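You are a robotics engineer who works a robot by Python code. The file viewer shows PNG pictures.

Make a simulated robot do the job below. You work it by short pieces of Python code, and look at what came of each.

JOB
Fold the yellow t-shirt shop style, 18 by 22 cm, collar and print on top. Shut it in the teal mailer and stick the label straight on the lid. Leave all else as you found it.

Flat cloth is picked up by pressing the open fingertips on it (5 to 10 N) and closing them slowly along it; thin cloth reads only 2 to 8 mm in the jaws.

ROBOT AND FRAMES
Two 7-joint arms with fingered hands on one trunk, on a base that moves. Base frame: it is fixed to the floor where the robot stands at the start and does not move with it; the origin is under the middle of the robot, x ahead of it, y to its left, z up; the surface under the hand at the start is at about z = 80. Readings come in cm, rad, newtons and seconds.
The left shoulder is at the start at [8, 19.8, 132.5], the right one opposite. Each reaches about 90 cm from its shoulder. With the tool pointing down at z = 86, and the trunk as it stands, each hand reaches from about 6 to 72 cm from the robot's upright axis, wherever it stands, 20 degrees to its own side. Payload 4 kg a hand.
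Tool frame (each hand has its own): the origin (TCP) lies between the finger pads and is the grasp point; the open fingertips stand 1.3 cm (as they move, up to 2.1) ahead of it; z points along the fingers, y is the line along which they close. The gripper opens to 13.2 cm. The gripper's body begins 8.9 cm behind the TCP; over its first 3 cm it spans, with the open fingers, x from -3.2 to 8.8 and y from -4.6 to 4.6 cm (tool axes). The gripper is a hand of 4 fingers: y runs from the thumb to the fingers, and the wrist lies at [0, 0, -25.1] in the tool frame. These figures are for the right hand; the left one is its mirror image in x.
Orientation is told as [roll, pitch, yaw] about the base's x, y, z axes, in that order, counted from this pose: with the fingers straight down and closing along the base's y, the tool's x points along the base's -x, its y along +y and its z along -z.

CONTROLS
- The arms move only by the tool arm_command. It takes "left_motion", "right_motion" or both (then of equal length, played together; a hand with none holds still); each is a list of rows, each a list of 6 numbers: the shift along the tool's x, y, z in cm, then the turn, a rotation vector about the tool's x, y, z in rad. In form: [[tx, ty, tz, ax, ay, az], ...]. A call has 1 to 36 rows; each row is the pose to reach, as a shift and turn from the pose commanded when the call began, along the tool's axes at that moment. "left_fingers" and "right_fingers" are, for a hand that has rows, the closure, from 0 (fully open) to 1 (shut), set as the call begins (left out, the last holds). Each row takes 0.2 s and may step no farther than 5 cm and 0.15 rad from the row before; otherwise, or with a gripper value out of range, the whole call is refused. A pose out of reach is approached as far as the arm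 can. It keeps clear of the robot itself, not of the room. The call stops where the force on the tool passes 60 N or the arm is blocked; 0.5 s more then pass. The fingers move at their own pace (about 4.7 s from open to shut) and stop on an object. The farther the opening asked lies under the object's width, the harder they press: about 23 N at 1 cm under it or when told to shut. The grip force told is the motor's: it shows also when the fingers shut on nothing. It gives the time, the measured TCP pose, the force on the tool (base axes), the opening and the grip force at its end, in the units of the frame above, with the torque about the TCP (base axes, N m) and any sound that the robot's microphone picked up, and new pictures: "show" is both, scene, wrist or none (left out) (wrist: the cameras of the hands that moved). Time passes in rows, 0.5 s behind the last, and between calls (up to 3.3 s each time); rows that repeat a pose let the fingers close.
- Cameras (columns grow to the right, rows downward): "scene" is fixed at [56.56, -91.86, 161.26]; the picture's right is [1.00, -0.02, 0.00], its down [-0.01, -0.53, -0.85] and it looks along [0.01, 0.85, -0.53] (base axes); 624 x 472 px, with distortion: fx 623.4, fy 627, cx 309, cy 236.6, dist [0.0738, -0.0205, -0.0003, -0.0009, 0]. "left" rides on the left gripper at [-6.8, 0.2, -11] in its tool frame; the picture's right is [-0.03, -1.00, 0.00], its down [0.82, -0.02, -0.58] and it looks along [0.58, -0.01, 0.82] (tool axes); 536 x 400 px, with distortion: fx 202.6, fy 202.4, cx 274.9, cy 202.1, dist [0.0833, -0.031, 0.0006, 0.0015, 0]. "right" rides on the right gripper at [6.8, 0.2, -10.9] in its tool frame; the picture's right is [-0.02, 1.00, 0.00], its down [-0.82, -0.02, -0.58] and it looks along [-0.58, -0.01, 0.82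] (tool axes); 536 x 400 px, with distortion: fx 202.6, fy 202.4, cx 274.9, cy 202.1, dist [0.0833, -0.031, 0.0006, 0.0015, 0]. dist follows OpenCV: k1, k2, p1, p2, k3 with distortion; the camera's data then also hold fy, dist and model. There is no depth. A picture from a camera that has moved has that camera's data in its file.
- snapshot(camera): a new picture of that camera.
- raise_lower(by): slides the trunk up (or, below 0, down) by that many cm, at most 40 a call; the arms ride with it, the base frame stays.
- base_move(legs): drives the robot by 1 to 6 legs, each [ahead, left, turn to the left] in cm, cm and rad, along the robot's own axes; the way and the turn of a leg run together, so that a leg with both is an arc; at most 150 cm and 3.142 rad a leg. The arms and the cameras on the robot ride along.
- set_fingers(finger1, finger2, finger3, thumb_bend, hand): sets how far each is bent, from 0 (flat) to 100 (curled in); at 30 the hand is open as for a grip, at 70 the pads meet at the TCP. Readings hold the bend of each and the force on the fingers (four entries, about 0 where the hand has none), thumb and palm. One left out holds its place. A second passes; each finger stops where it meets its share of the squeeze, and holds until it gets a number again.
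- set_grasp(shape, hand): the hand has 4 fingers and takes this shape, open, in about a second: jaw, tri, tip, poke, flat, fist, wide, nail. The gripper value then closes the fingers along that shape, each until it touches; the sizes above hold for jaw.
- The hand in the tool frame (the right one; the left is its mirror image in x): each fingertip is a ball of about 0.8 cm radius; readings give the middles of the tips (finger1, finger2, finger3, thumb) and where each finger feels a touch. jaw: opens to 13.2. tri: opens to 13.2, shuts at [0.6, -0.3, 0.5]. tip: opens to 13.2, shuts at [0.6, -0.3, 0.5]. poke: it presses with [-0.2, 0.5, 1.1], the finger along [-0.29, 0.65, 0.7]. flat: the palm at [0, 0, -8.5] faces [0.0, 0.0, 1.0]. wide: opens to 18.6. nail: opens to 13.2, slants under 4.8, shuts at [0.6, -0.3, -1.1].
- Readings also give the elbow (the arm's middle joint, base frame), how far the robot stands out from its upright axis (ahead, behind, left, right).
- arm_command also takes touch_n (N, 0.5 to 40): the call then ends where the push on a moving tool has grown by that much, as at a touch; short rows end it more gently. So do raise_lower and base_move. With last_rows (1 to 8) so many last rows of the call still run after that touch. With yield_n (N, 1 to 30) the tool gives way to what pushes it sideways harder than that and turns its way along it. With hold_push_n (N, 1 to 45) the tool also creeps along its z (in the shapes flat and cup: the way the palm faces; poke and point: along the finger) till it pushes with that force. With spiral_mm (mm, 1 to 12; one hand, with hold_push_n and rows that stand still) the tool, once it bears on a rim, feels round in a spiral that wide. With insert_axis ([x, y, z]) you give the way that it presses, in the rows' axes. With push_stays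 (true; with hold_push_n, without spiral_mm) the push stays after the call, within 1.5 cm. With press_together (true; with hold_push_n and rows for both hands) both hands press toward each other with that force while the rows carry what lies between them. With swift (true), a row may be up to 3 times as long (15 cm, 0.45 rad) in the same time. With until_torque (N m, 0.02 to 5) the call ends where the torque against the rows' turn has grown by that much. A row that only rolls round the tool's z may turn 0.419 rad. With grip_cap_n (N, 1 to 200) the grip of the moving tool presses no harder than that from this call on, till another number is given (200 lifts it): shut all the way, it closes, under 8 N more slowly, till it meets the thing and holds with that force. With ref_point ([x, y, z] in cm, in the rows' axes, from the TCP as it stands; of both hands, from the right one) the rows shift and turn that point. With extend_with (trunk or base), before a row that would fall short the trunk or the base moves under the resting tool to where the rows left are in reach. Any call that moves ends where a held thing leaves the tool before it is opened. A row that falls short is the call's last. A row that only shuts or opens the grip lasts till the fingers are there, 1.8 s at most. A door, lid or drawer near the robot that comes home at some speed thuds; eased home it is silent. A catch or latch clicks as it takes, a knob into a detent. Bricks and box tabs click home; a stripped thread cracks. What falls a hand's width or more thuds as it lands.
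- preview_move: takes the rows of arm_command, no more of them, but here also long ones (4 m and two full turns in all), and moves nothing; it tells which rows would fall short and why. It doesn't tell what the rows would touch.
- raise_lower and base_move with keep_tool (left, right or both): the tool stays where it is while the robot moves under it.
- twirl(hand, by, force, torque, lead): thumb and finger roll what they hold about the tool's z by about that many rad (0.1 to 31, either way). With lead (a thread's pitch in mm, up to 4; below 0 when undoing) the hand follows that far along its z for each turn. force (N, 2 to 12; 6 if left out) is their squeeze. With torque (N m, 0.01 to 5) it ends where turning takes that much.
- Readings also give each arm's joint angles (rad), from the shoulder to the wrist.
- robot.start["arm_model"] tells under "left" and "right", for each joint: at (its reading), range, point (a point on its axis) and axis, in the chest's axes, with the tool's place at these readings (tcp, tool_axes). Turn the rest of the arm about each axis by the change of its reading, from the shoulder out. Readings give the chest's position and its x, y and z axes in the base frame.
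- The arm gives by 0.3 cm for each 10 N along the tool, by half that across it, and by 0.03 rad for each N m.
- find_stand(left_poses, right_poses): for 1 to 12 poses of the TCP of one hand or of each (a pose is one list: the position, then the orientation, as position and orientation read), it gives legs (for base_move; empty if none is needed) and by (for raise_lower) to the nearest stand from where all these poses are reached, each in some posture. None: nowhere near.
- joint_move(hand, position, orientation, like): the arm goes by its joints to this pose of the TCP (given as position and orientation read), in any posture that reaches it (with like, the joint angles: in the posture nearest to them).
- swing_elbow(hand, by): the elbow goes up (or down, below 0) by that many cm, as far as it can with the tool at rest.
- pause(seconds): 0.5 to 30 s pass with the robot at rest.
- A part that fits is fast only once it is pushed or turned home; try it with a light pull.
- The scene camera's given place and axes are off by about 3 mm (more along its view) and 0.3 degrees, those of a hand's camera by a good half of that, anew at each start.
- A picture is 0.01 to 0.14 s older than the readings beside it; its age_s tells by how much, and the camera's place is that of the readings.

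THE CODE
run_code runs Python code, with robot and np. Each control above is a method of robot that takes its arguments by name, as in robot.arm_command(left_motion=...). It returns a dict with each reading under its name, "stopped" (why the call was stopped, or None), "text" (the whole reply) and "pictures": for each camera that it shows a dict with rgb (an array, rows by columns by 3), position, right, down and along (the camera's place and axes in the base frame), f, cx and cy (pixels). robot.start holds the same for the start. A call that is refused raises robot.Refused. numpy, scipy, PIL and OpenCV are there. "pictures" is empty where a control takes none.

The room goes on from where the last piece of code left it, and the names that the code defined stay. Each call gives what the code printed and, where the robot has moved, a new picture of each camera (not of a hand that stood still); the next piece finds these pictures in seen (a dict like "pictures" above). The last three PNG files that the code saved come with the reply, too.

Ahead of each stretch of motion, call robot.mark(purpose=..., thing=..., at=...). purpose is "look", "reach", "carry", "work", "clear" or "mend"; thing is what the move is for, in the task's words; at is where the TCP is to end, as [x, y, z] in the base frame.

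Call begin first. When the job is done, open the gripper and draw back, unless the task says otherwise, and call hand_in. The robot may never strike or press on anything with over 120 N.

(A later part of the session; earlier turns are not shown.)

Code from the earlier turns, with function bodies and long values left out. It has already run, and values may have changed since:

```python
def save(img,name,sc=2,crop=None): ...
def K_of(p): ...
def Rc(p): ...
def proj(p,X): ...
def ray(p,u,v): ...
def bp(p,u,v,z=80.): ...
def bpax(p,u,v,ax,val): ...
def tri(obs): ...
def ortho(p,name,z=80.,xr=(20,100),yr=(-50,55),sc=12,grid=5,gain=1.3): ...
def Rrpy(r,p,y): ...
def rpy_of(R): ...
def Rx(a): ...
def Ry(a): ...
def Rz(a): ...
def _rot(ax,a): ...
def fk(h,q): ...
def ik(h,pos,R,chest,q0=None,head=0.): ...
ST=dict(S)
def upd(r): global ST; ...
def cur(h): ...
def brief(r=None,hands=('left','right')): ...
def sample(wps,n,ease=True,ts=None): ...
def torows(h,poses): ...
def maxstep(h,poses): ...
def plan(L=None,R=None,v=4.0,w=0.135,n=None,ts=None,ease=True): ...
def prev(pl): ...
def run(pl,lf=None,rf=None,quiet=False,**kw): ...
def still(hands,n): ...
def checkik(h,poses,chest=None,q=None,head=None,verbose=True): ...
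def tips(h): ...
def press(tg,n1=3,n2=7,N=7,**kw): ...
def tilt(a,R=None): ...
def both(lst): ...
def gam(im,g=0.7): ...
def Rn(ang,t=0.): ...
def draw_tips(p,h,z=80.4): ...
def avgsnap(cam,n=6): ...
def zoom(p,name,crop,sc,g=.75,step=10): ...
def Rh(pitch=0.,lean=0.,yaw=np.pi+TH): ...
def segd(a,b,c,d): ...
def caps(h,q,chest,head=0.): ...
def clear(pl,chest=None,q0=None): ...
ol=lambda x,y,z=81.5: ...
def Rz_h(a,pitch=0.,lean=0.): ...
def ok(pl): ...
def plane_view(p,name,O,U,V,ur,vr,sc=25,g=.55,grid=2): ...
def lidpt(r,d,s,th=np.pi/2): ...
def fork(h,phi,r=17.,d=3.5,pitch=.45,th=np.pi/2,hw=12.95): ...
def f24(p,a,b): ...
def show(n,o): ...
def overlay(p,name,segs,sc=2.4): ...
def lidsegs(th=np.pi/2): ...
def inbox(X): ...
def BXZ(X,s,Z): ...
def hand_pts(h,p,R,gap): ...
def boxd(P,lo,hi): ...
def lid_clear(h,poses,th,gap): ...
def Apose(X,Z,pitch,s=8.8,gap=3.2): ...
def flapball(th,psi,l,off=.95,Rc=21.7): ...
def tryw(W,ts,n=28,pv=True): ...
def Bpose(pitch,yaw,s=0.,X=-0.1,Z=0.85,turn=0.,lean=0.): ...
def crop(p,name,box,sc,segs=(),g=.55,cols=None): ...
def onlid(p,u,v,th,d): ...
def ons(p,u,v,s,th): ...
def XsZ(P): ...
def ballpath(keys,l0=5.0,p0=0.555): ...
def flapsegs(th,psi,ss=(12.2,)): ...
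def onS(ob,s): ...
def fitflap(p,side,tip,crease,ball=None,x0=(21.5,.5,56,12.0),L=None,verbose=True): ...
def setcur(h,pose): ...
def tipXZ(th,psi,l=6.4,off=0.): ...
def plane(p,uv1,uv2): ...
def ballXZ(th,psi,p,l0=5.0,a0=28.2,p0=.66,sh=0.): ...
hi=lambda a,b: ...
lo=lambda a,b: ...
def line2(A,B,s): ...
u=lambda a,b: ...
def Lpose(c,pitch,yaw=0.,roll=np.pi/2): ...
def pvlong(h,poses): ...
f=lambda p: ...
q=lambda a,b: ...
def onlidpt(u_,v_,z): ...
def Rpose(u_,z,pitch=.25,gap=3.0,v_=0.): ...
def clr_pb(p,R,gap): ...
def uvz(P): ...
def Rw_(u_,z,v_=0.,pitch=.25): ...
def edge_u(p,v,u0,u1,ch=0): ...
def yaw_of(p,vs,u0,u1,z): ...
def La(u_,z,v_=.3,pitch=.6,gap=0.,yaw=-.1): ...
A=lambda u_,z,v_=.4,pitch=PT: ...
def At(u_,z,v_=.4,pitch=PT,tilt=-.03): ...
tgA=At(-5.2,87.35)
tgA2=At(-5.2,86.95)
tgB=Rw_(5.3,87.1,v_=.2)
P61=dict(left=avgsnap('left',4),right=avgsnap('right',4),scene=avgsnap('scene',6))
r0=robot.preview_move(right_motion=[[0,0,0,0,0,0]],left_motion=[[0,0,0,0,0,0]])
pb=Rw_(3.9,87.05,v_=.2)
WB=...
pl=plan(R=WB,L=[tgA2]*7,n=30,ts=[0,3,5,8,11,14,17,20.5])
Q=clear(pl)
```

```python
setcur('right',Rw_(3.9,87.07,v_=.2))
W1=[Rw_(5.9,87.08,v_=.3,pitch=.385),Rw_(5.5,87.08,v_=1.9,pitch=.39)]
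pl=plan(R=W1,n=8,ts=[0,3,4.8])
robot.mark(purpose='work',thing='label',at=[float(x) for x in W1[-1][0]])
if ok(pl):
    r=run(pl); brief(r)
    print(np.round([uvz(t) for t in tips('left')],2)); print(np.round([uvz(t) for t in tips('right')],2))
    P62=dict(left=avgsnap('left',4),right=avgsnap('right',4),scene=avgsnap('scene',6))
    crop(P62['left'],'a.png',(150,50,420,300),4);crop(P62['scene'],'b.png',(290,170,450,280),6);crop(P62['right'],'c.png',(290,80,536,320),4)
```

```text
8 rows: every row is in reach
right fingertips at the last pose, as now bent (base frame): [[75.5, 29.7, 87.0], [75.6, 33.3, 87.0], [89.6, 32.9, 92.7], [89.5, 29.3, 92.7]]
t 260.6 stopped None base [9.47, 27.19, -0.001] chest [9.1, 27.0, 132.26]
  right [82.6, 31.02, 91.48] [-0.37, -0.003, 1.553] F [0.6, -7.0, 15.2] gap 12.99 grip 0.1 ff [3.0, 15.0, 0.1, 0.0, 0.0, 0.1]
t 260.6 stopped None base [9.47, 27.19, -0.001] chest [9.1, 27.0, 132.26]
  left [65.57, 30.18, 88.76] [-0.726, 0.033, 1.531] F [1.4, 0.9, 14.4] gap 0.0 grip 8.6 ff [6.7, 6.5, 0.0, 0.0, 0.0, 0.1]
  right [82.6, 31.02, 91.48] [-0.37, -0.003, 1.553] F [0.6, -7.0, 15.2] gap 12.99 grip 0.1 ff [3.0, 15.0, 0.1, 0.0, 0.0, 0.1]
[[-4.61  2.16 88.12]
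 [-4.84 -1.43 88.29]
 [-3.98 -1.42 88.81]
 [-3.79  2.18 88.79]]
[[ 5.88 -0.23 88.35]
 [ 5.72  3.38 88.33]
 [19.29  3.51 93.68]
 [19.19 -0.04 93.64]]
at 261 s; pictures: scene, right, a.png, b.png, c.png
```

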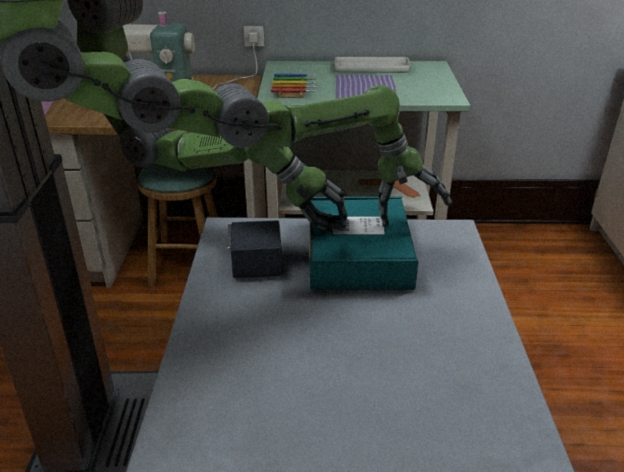

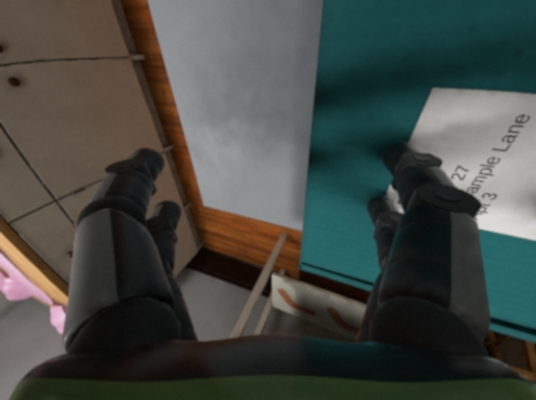

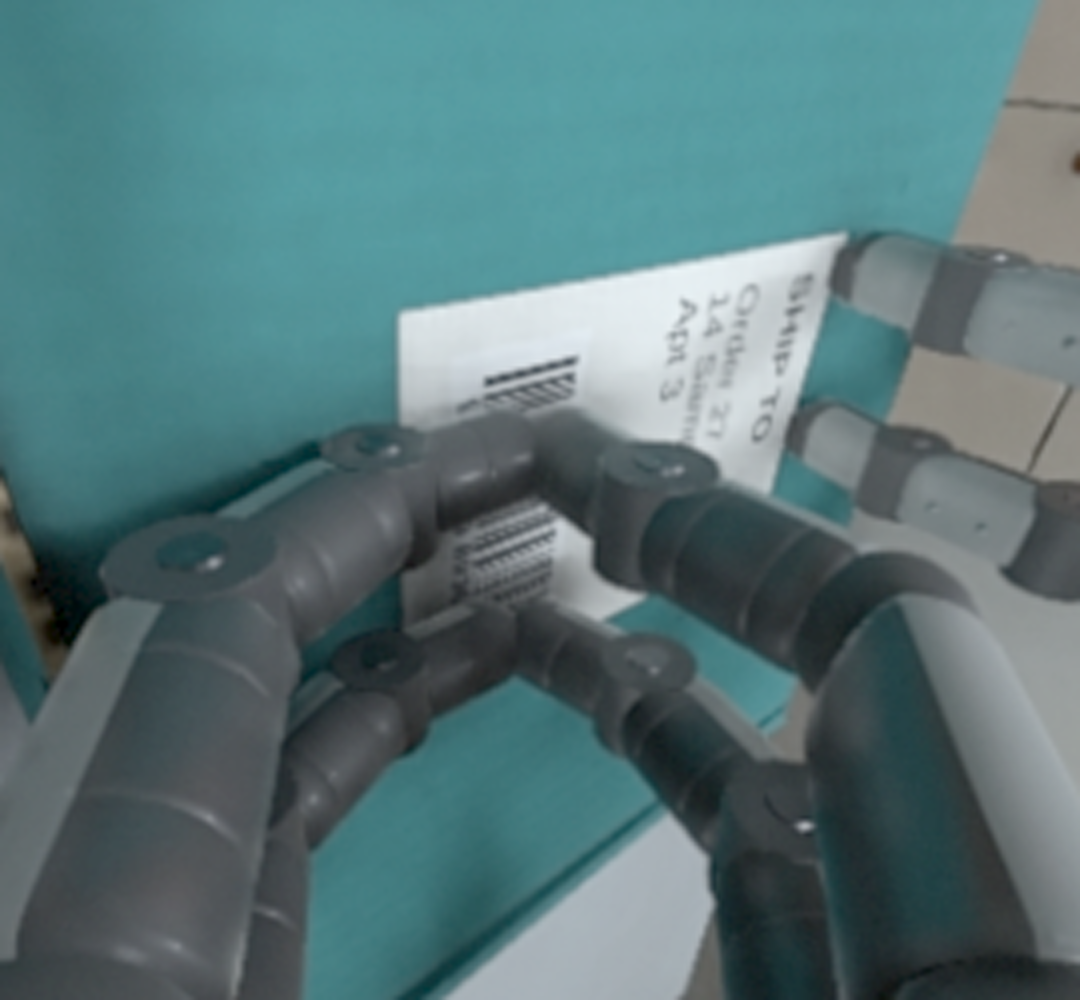

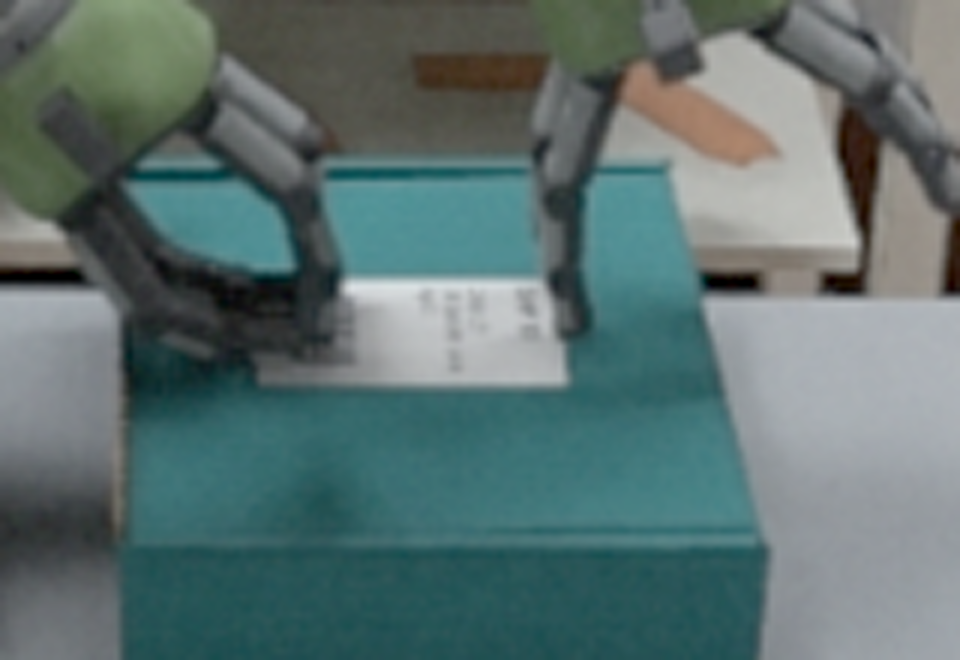

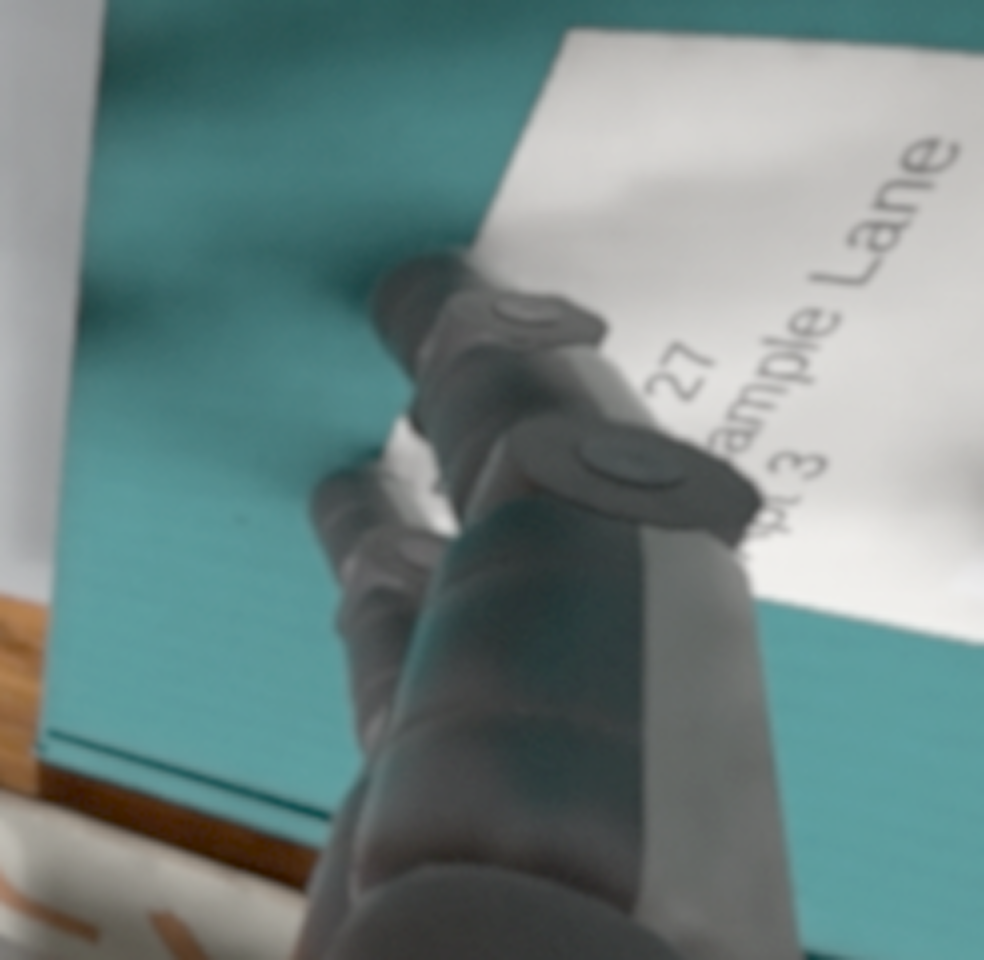

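```python
setcur('right',W1[-1])
W2=[Rw_(5.3,88.45,v_=1.8,pitch=.385),Rw_(4.8,88.3,v_=1.8,pitch=.375),Rw_(4.5,87.25,v_=1.8,pitch=.365),Rw_(1.8,87.2,v_=1.8,pitch=.28),Rw_(-1.0,87.15,v_=1.7,pitch=.2),Rw_(-.7,87.1,v_=-1.3,pitch=.2),Rw_(2.3,87.08,v_=-1.2,pitch=.29),Rw_(5.1,87.1,v_=-1.1,pitch=.37)]
pl=plan(R=W2,L=[tgA2]*8,n=27,ts=[0,2,3,5,9,13,17,22,27],ease=False)
Q=clear(pl); pl={'right':pl['right']}
robot.mark(purpose='work',thing='label',at=[float(x) for x in W2[-1][0]])
if ok(pl):
    r=run(pl); brief(r)
    print(np.round([uvz(t) for t in tips('left')],2)); print(np.round([uvz(t) for t in tips('right')],2))
    P63=dict(left=avgsnap('left',4),right=avgsnap('right',4),scene=avgsnap('scene',6))
    crop(P63['left'],'a.png',(150,50,420,300),4);crop(P63['scene'],'b.png',(290,170,450,280),6);crop(P63['right'],'c.png',(290,80,536,320),4)
```

```text
left err [0. 0. 0. 0. 0. 0. 0. 0. 0. 0. 0. 0. 0. 0. 0. 0. 0. 0. 0. 0. 0. 0. 0. 0. 0. 0. 0.] qend [-0.45 -0.27  0.64  1.48  2.48  1.39  0.04]
right err [0. 0. 0. 0. 0. 0. 0. 0. 0. 0. 0. 0. 0. 0. 0. 0. 0. 0. 0. 0. 0. 0. 0. 0. 0. 0. 0.] qend [-0.36  0.94  0.    0.69  2.55  1.53 -0.04]
clear [ 1.2  1.3  1.1  1.   0.9  1.   0.9  0.6  0.5  0.2 -0.1 -0.2 -0.1  0.1  0.5  1.   1.2  1.1  1.2  1.3  1.4  1.5  1.6  1.7  1.8  1.8  1.9]
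27 rows: every row is in reach
right fingertips at the last pose, as now bent (base frame): [[75.7, 26.7, 87.1], [75.8, 30.3, 87.1], [89.3, 29.9, 92.5], [89.1, 26.3, 92.4]]
t 266.5 stopped None base [9.46, 27.2, -0.001] chest [9.02, 27.09, 132.27]
  right [81.8, 28.39, 91.28] [-0.339, -0.003, 1.541] F [-6.1, 0.0, 14.5] gap 13.06 grip 0.0 ff [11.3, 4.8, 0.1, 0.0, 0.1, 0.1]
t 266.5 stopped None base [9.46, 27.2, -0.001] chest [9.02, 27.09, 132.27]
  left [65.56, 30.19, 88.77] [-0.728, 0.037, 1.532] F [3.1, -2.9, 13.5] gap 0.0 grip 9.2 ff [6.8, 5.8, 0.1, 0.0, 0.0, 0.0]
  right [81.8, 28.39, 91.28] [-0.339, -0.003, 1.541] F [-6.1, 0.0, 14.5] gap 13.06 grip 0.0 ff [11.3, 4.8, 0.1, 0.0, 0.1, 0.1]
[[-4.62  2.17 88.13]
 [-4.85 -1.43 88.31]
 [-3.99 -1.41 88.83]
 [-3.81  2.19 88.79]]
[[ 4.86 -2.82 88.23]
 [ 4.92  0.81 88.34]
 [18.64  0.77 93.26]
 [18.5  -2.77 93.22]]
at 266 s; pictures: scene, right, a.png, b.png, c.png
```

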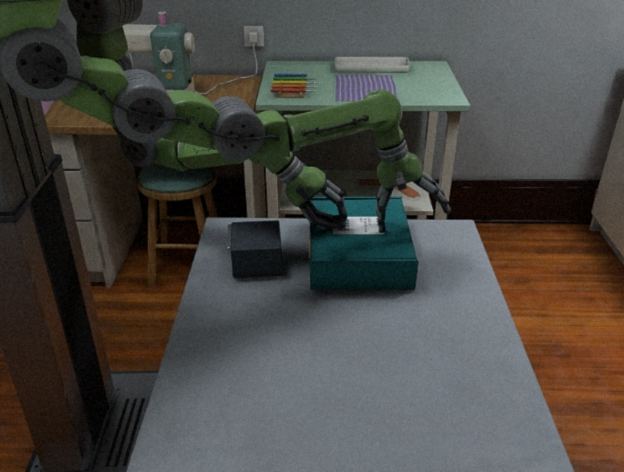

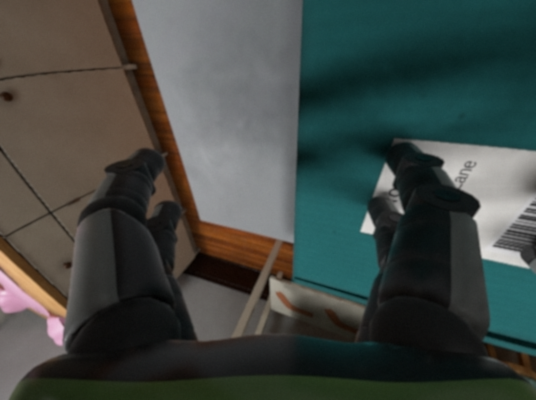

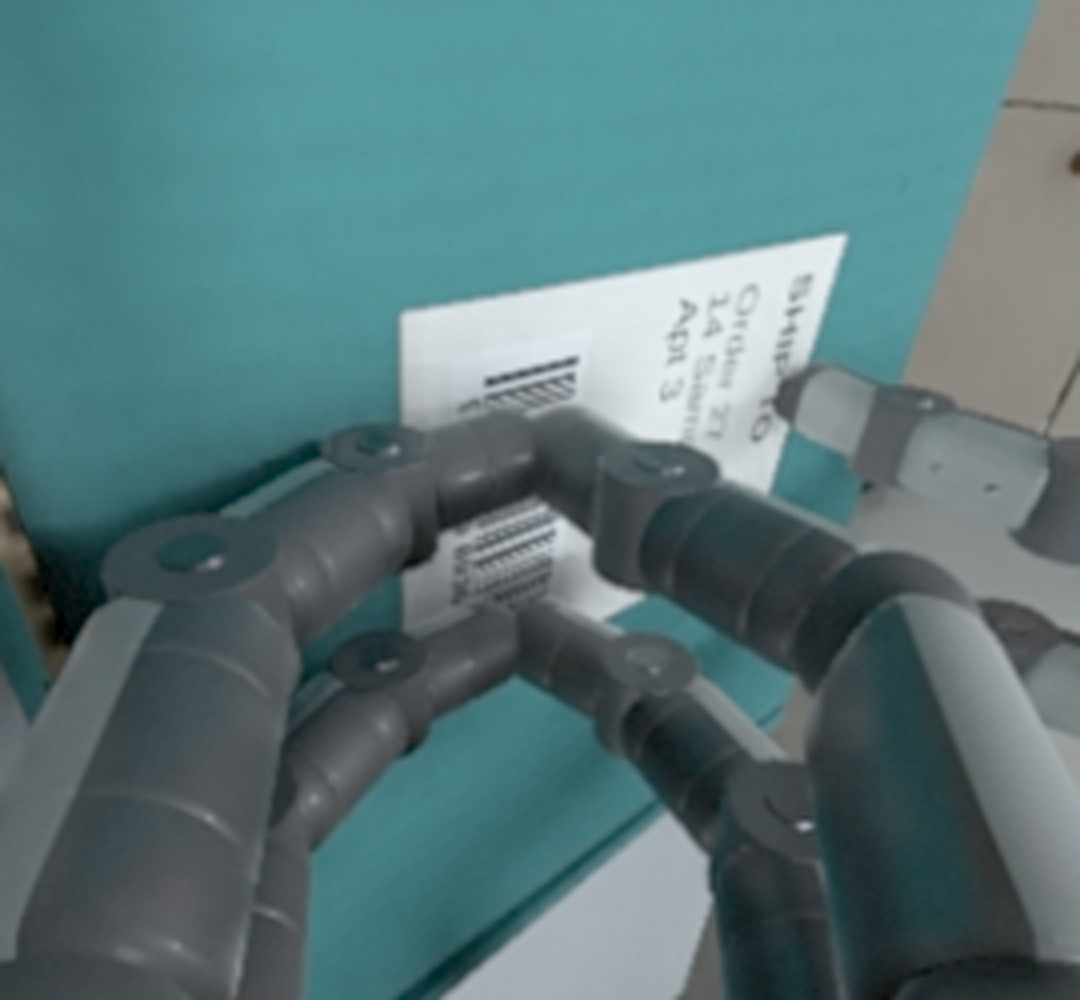

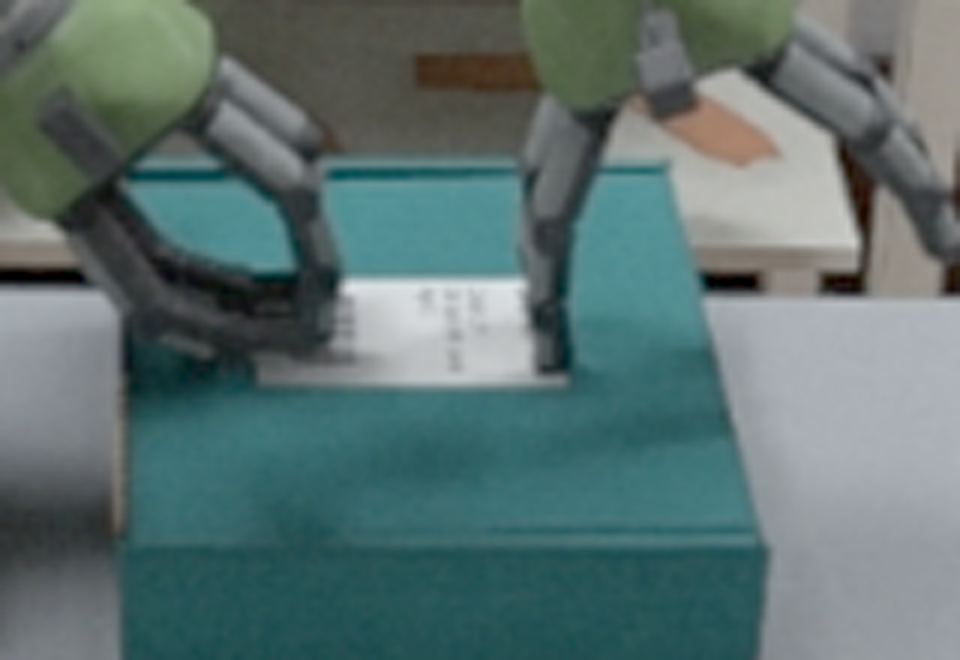

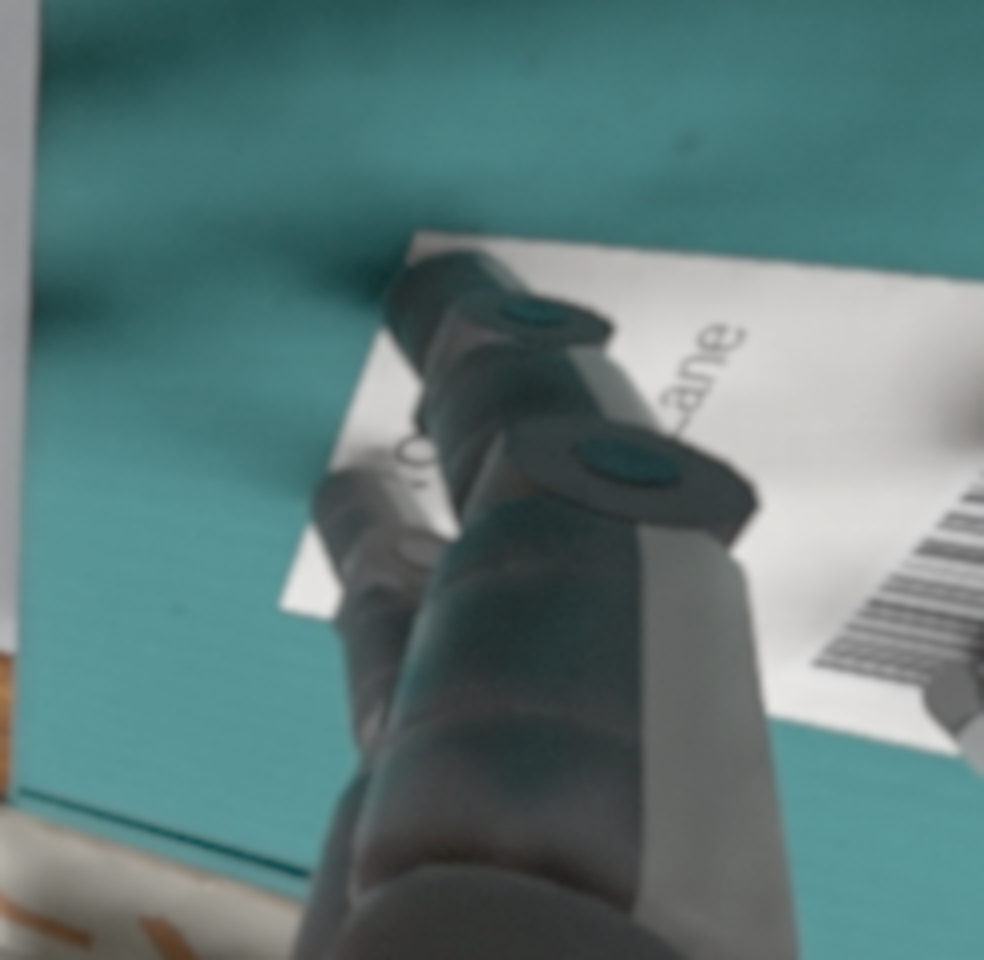

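```python
setcur('left',tgA2); setcur('right',W2[-1])
W3=[At(-5.4,86.95,v_=2.1,pitch=.73),At(-3.0,87.0,v_=2.0,pitch=.75),At(-.6,87.05,v_=1.9,pitch=.77),At(-.8,87.05,v_=-1.3,pitch=.77),At(-3.2,87.0,v_=-1.15,pitch=.75),At(-5.7,86.95,v_=-1.1,pitch=.73)]
pl=plan(L=W3,R=[W2[-1]]*6,n=22,ts=[0,3,6,9,13.5,17,21],ease=False)
Q=clear(pl); pl={'left':pl['left']}
robot.mark(purpose='work',thing='label',at=[float(x) for x in W3[-1][0]])
if ok(pl):
    r=run(pl); brief(r)
    print(np.round([uvz(t) for t in tips('left')],2)); print(np.round([uvz(t) for t in tips('right')],2))
    P64=dict(left=avgsnap('left',4),right=avgsnap('right',4),scene=avgsnap('scene',6))
    crop(P64['left'],'a.png',(150,50,420,300),4);crop(P64['scene'],'b.png',(290,170,450,300),6);crop(P64['right'],'c.png',(290,80,536,320),4)
```

```text
left err [0. 0. 0. 0. 0. 0. 0. 0. 0. 0. 0. 0. 0. 0. 0. 0. 0. 0. 0. 0. 0. 0.] qend [-0.49 -0.26  0.63  1.47  2.45  1.39  0.09]
right err [0. 0. 0. 0. 0. 0. 0. 0. 0. 0. 0. 0. 0. 0. 0. 0. 0. 0. 0. 0. 0. 0.] qend [-0.36  0.94  0.01  0.68  2.55  1.53 -0.04]
clear [ 2.7  3.2  3.5  3.5  3.2  3.   2.8  2.7  2.6  2.5  1.8  1.   0.3 -0.  -0.   0.1  0.3  0.4  0.6  0.8  1.   1.2]
22 rows: every row is in reach
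left fingertips at the last pose, as now bent (base frame): [[65.0, 30.5, 87.2], [64.8, 26.9, 87.4], [65.6, 26.9, 87.9], [65.9, 30.6, 87.9]]
t 271.4 stopped None base [9.46, 27.2, -0.001] chest [9.15, 27.08, 132.26]
  left [65.15, 28.67, 88.71] [-0.738, 0.033, 1.529] F [6.4, -1.6, 12.3] gap 0.0 grip 9.0 ff [7.0, 5.5, 0.0, 0.0, 0.1, 0.0]
t 271.4 stopped None base [9.46, 27.2, -0.001] chest [9.15, 27.08, 132.26]
  left [65.15, 28.67, 88.71] [-0.738, 0.033, 1.529] F [6.4, -1.6, 12.3] gap 0.0 grip 9.0 ff [7.0, 5.5, 0.0, 0.0, 0.1, 0.0]
  right [82.04, 28.39, 91.27] [-0.346, -0.004, 1.541] F [-1.6, -1.1, 14.2] gap 13.12 grip 0.0 ff [8.9, 6.3, 0.0, 0.1, 0.0, 0.0]
[[-4.9   0.63 88.26]
 [-5.22 -2.95 88.24]
 [-4.25 -2.95 88.81]
 [-4.17  0.66 88.75]]
[[ 4.84 -2.73 88.34]
 [ 4.99  0.84 88.31]
 [18.87  0.78 93.3 ]
 [18.73 -2.76 93.26]]
at 271 s; pictures: scene, left, a.png, b.png, c.png
```

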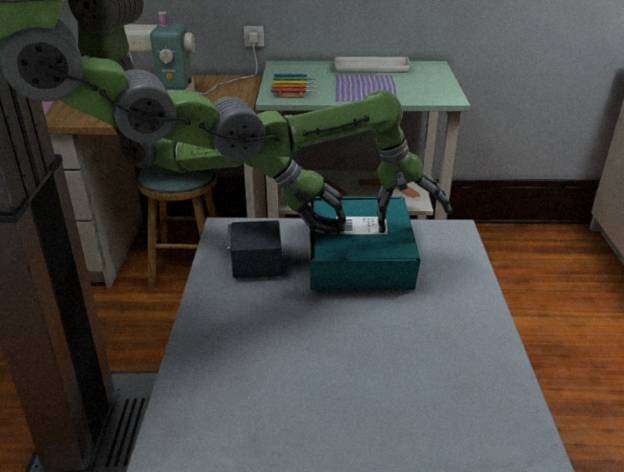

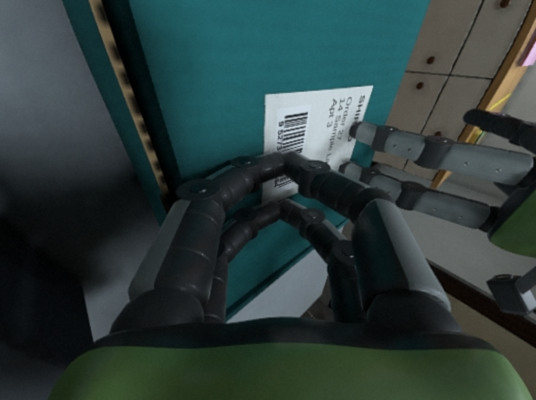

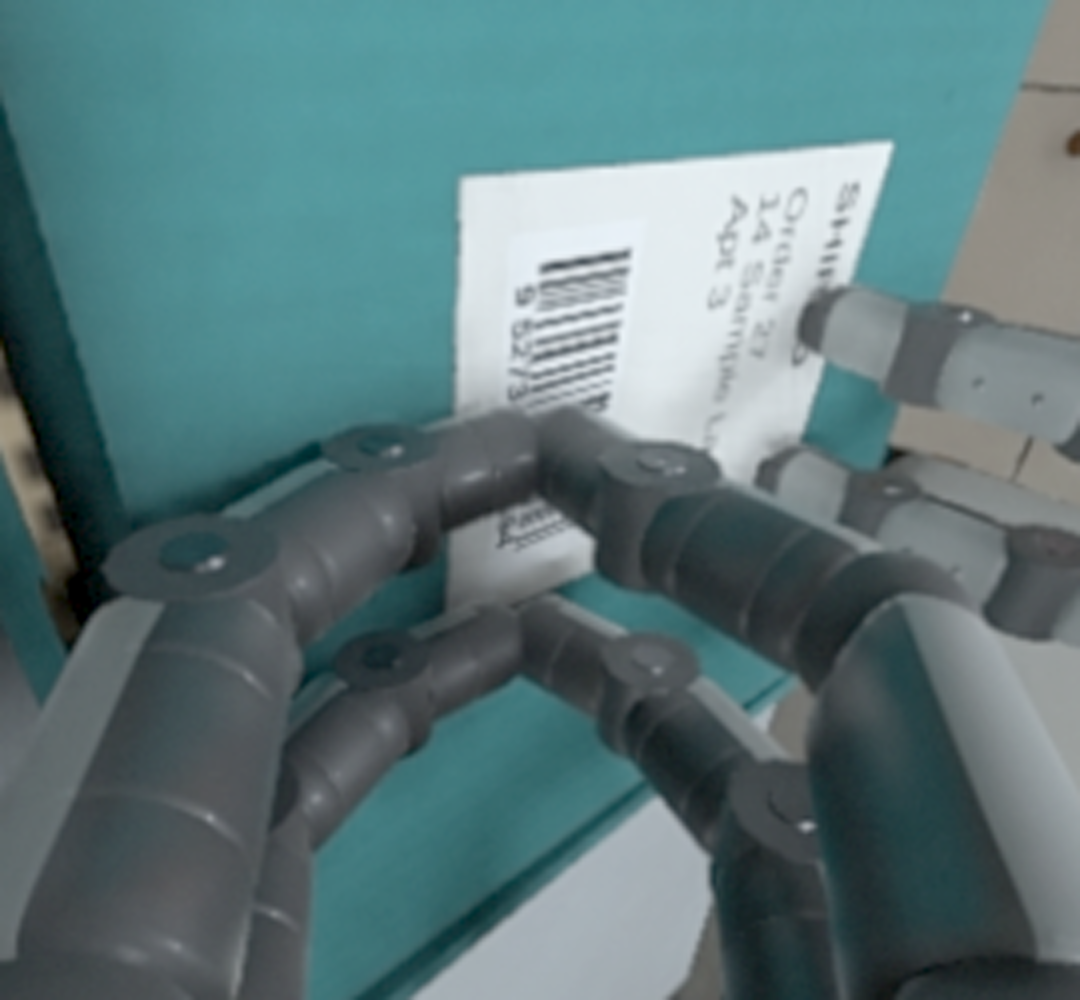

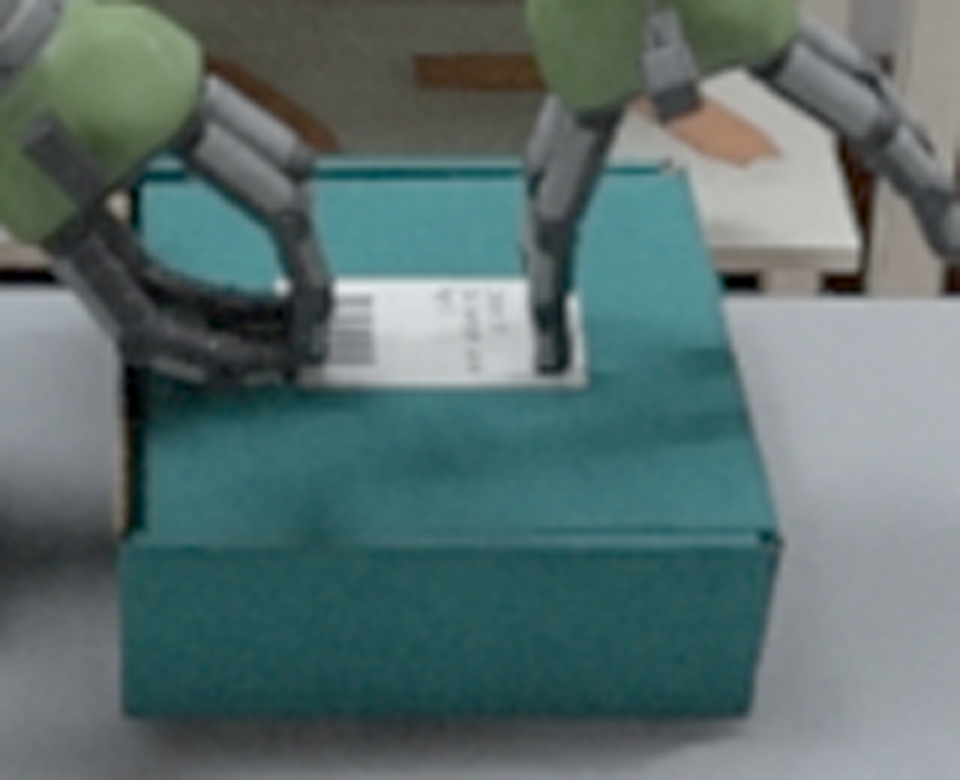

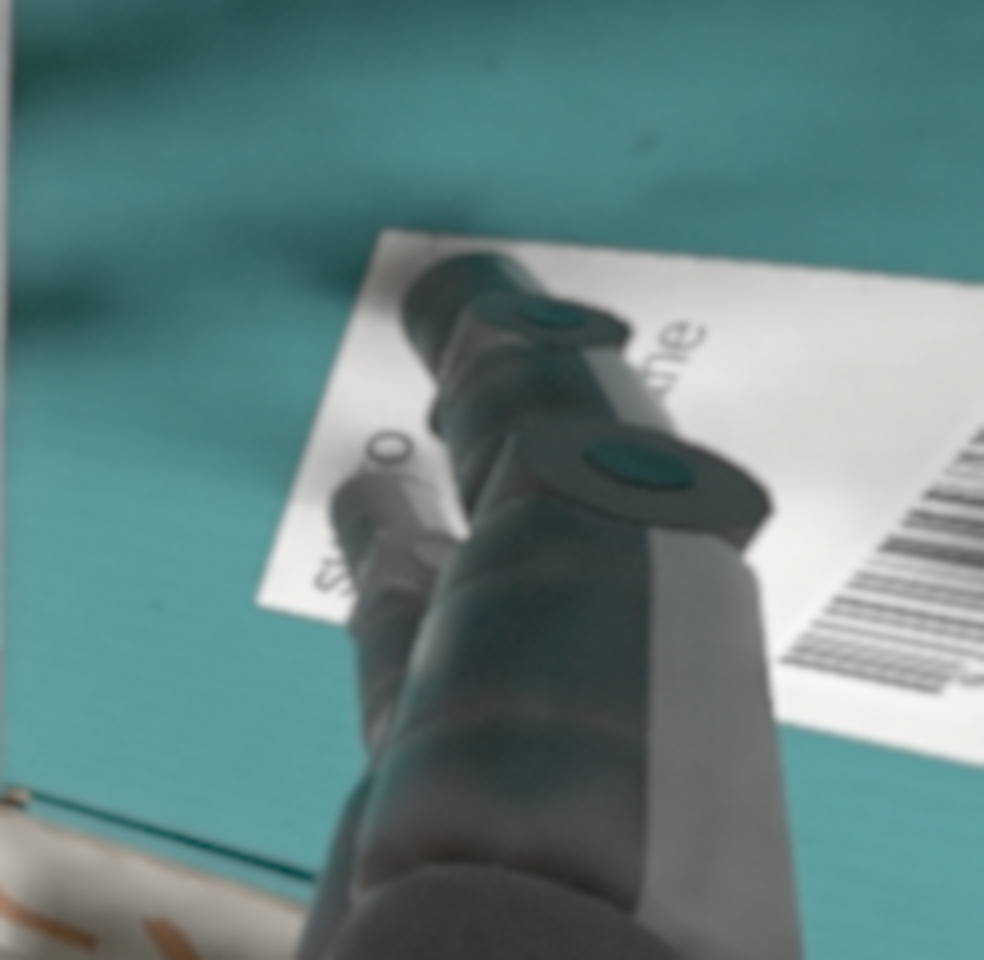

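```python
setcur('left',W3[-1]); setcur('right',W2[-1])
eA=At(-6.45,86.95,v_=-1.1,pitch=.73); eB=Rw_(3.55,87.15,v_=-1.1,pitch=.37)
pl=plan(L=[At(-5.75,86.95,v_=-1.1,pitch=.73),eA],R=[Rw_(4.3,87.13,v_=-1.1,pitch=.37),eB],n=6,ts=[0,1,2],ease=False)
robot.mark(purpose='mend',thing='mailer lid',at=[float(x) for x in eB[0]])
if ok(pl):
    r=run(pl)
    print(np.round([uvz(t) for t in tips('left')],2)); print(np.round([uvz(t) for t in tips('right')],2))
    P65=dict(left=avgsnap('left',4),right=avgsnap('right',4),scene=avgsnap('scene',6))
    crop(P65['left'],'a.png',(50,0,420,300),3);crop(P65['scene'],'b.png',(290,170,450,300),6);crop(P63['scene'],'c.png',(290,170,450,300),6)
```

```text
6 rows: every row is in reach
left fingertips at the last pose, as now bent (base frame): [[64.4, 30.6, 87.3], [64.0, 27.0, 87.4], [65.0, 26.9, 87.9], [65.2, 30.6, 87.9]]
right fingertips at the last pose, as now bent (base frame): [[73.7, 26.7, 87.1], [73.9, 30.3, 87.1], [87.7, 29.9, 92.5], [87.5, 26.3, 92.5]]
t 273.1 stopped None base [9.46, 27.2, -0.001] chest [9.21, 27.09, 132.26]
  left [64.43, 28.68, 88.73] [-0.738, 0.033, 1.529] F [4.1, -1.7, 12.9] gap 0.0 grip 9.0 ff [7.2, 5.8, 0.1, 0.1, 0.0, 0.0]
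  right [80.7, 28.44, 91.37] [-0.354, 0.002, 1.541] F [3.0, -0.3, 13.1] gap 13.06 grip 0.1 ff [15.0, 0.0, 0.0, 0.0, 0.0, 0.0]
[[-5.62  0.62 88.28]
 [-5.94 -2.96 88.26]
 [-4.97 -2.96 88.83]
 [-4.89  0.65 88.77]]
[[ 4.05 -2.73 88.25]
 [ 3.38  0.8  88.33]
 [17.51  0.8  93.45]
 [17.55 -2.79 93.45]]
at 273 s; pictures: scene, right, left, a.png, b.png, c.png
```

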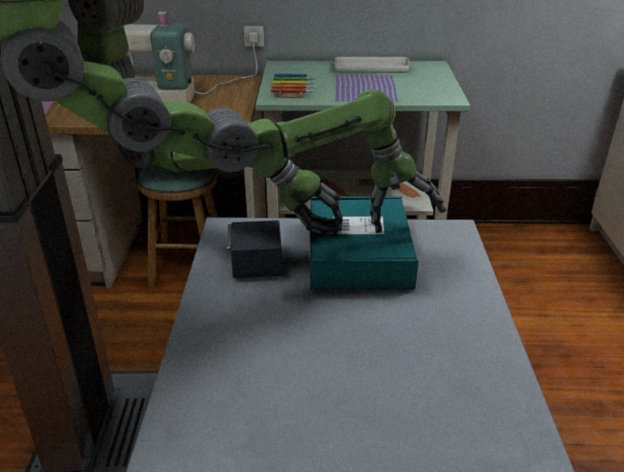

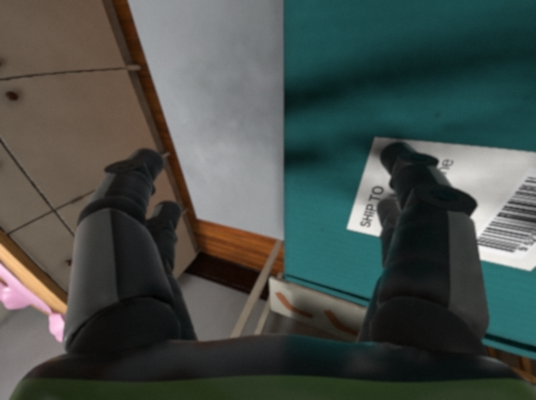

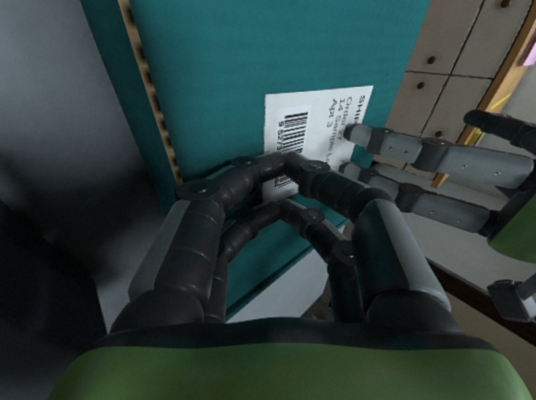

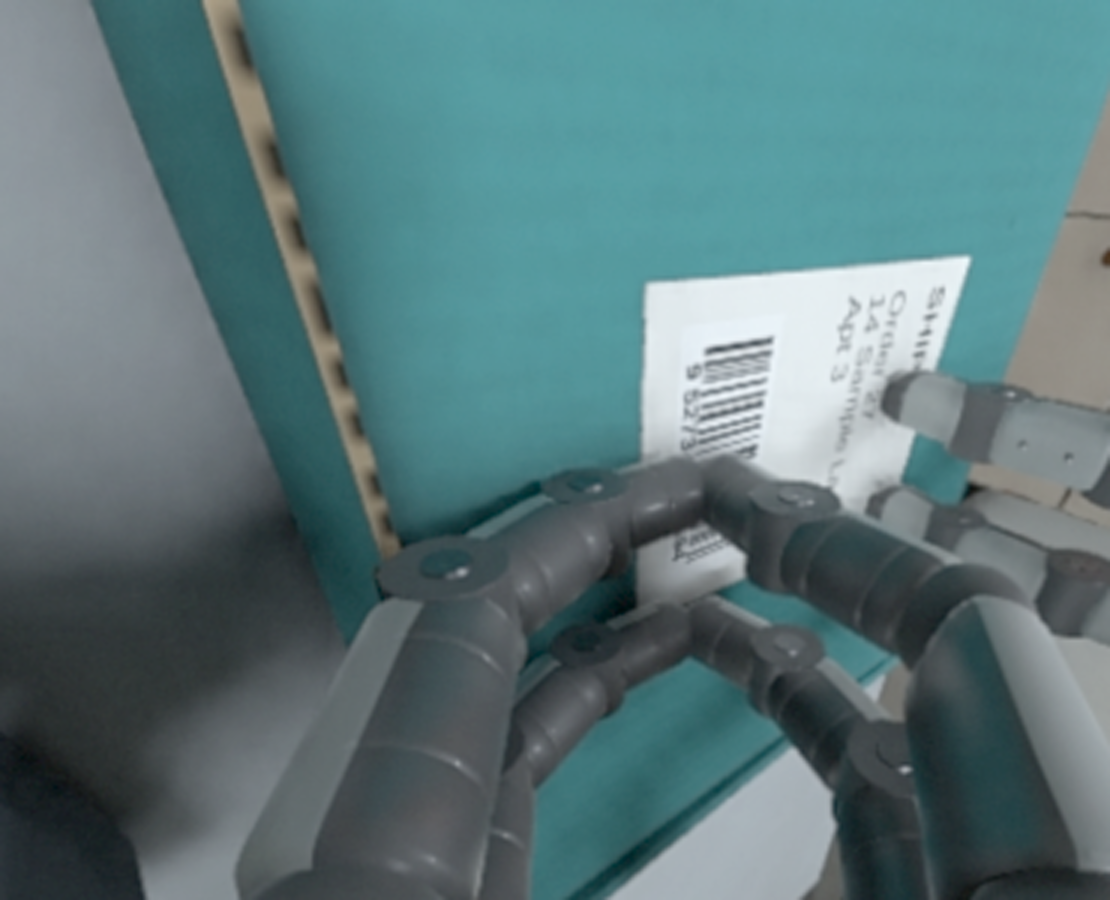

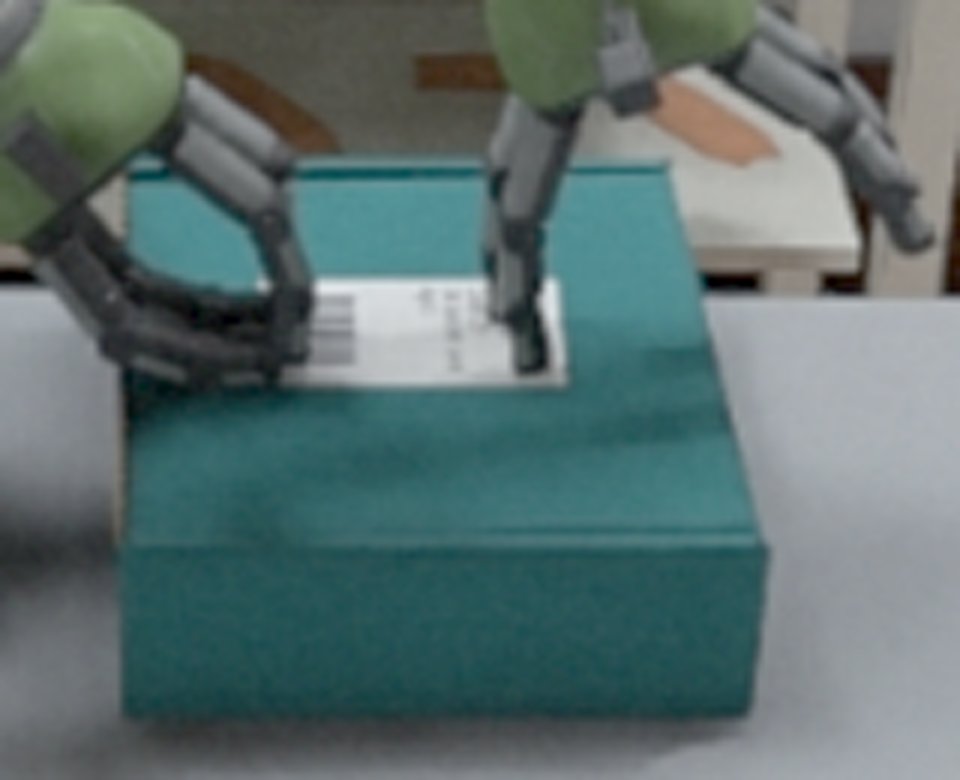

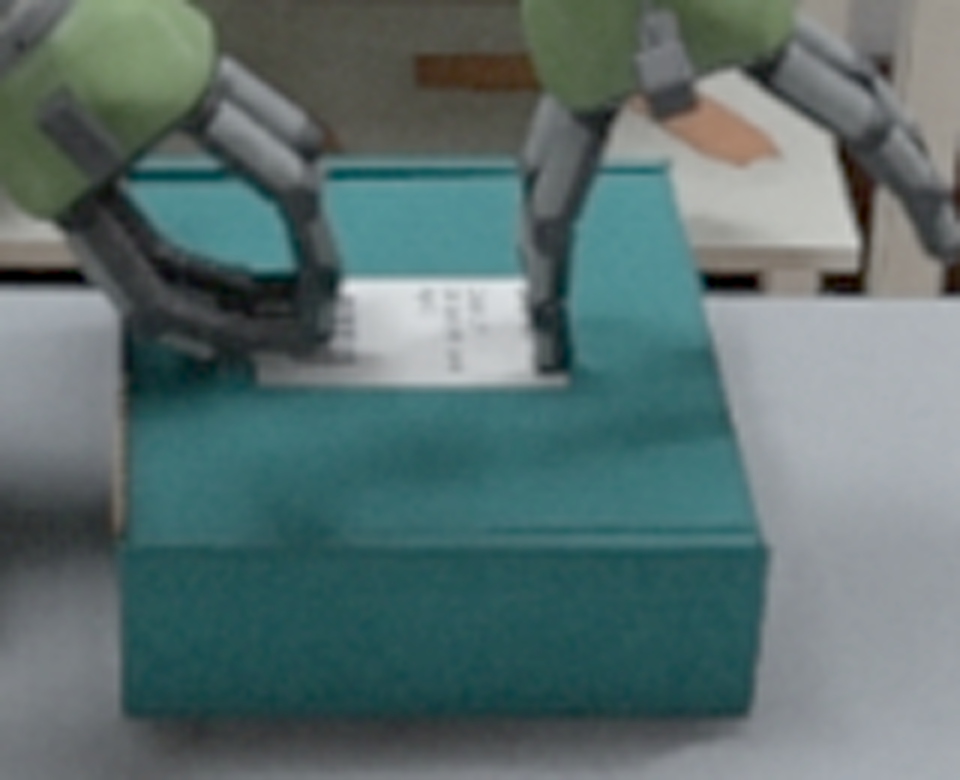

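```python
setcur('left',eA); setcur('right',eB)
up=lambda q,d:(q[0]+np.array(d,float),q[1])
LW=[up(eA,[0,0,3.2]),(np.array([61.5,33.,97.5]),eA[1]),Lpose([53,45,107],.62,-.04)]
RW=[up(eB,[0,0,3.2]),(np.array([77.,23.5,100.]),Rw_(0,0,pitch=.36)[1]),(np.array([63.,7.,107.]),Rw_(0,0,pitch=.3)[1])]
pl=plan(L=LW,R=RW,n=16,ts=[0,2.2,6.5,14])
print([maxstep(h,o) for h,o in pl.items()])
print(np.round([p[0] for p in pl['left'][:5]],2))
Q=clear(pl); good=ok(pl)
```

```text
[(np.float64(2.503580404433941), 0.015437343597527619), (np.float64(3.4329355116278157), 0.008096875647027157)]
[[64.14 28.78 88.32]
 [64.14 28.78 89.27]
 [64.14 28.78 90.68]
 [64.01 28.99 92.19]
 [63.5  29.82 93.74]]
left err [0. 0. 0. 0. 0. 0. 0. 0. 0. 0. 0. 0. 0. 0. 0. 0.] qend [-0.06 -0.83  1.27  1.96  2.33  2.23 -0.78]
right err [0. 0. 0. 0. 0. 0. 0. 0. 0. 0. 0. 0. 0. 0. 0. 0.] qend [ 0.   -0.16  1.31  1.19  1.88  2.81 -1.23]
clear [ 0.2 -0.  -0.3 -0.3  0.5  2.1  3.5  5.1  7.2  9.7 12.6 15.8 19.2 22.7 25.1 26.4]
16 rows: every row is in reach
left fingertips at the last pose, as now bent (base frame): [[53.2, 46.9, 106.5], [52.8, 43.3, 106.4], [53.8, 43.2, 106.9], [54.0, 46.9, 107.0]]
right fingertips at the last pose, as now bent (base frame): [[56.4, 5.4, 104.2], [55.8, 9.1, 104.3], [70.2, 8.6, 108.7], [70.1, 5.0, 108.7]]
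at 273 s; pictures: scene
```

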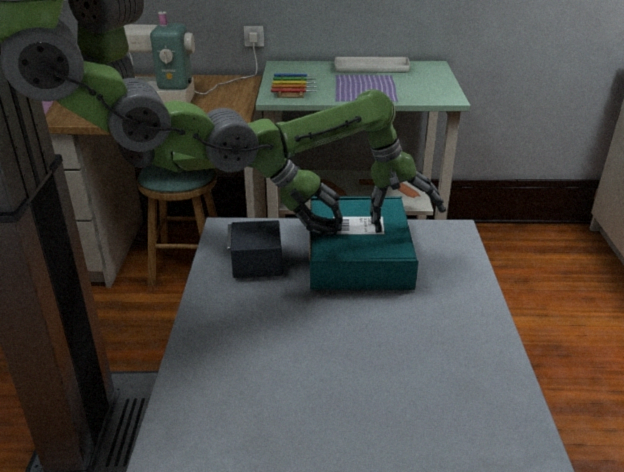

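```python
pl=plan(L=LW,R=RW,n=20,ts=[0,1.5,6,14])
robot.mark(purpose='clear',thing='teal mailer',at=[float(x) for x in LW[-1][0]])
if ok(pl):
    r=run(pl,lf=0.,rf=0.)
    P66=dict(left=avgsnap('left',6),right=avgsnap('right',6),scene=avgsnap('scene',10))
    crop(P66['left'],'a.png',(0,0,536,400),2);crop(P66['scene'],'b.png',(210,170,450,300),5);crop(P66['right'],'c.png',(0,0,536,400),2)
```

```text
20 rows: every row is in reach
left fingertips at the last pose, as now bent (base frame): [[53.2, 46.9, 106.5], [52.8, 43.3, 106.4], [53.8, 43.2, 106.9], [54.0, 46.9, 107.0]]
right fingertips at the last pose, as now bent (base frame): [[56.4, 5.4, 104.2], [55.8, 9.1, 104.3], [70.2, 8.6, 108.7], [70.1, 5.0, 108.7]]
t 278.3 stopped None base [9.46, 27.2, -0.001] chest [9.35, 27.04, 132.24]
  left [52.92, 45.03, 107.01] [-0.623, 0.007, 1.527] F [0.8, -1.1, -0.4] gap 13.16 grip 0.1 ff [0.0, 0.0, 0.0, 0.0, 0.0, 0.1]
  right [62.88, 6.97, 107.03] [-0.304, -0.003, 1.543] F [-0.1, 0.0, -1.0] gap 13.12 grip 0.0 ff [0.1, 0.1, 0.1, 0.1, 0.1, 0.1]
at 278 s; pictures: scene, right, left, a.png, b.png, c.png
```

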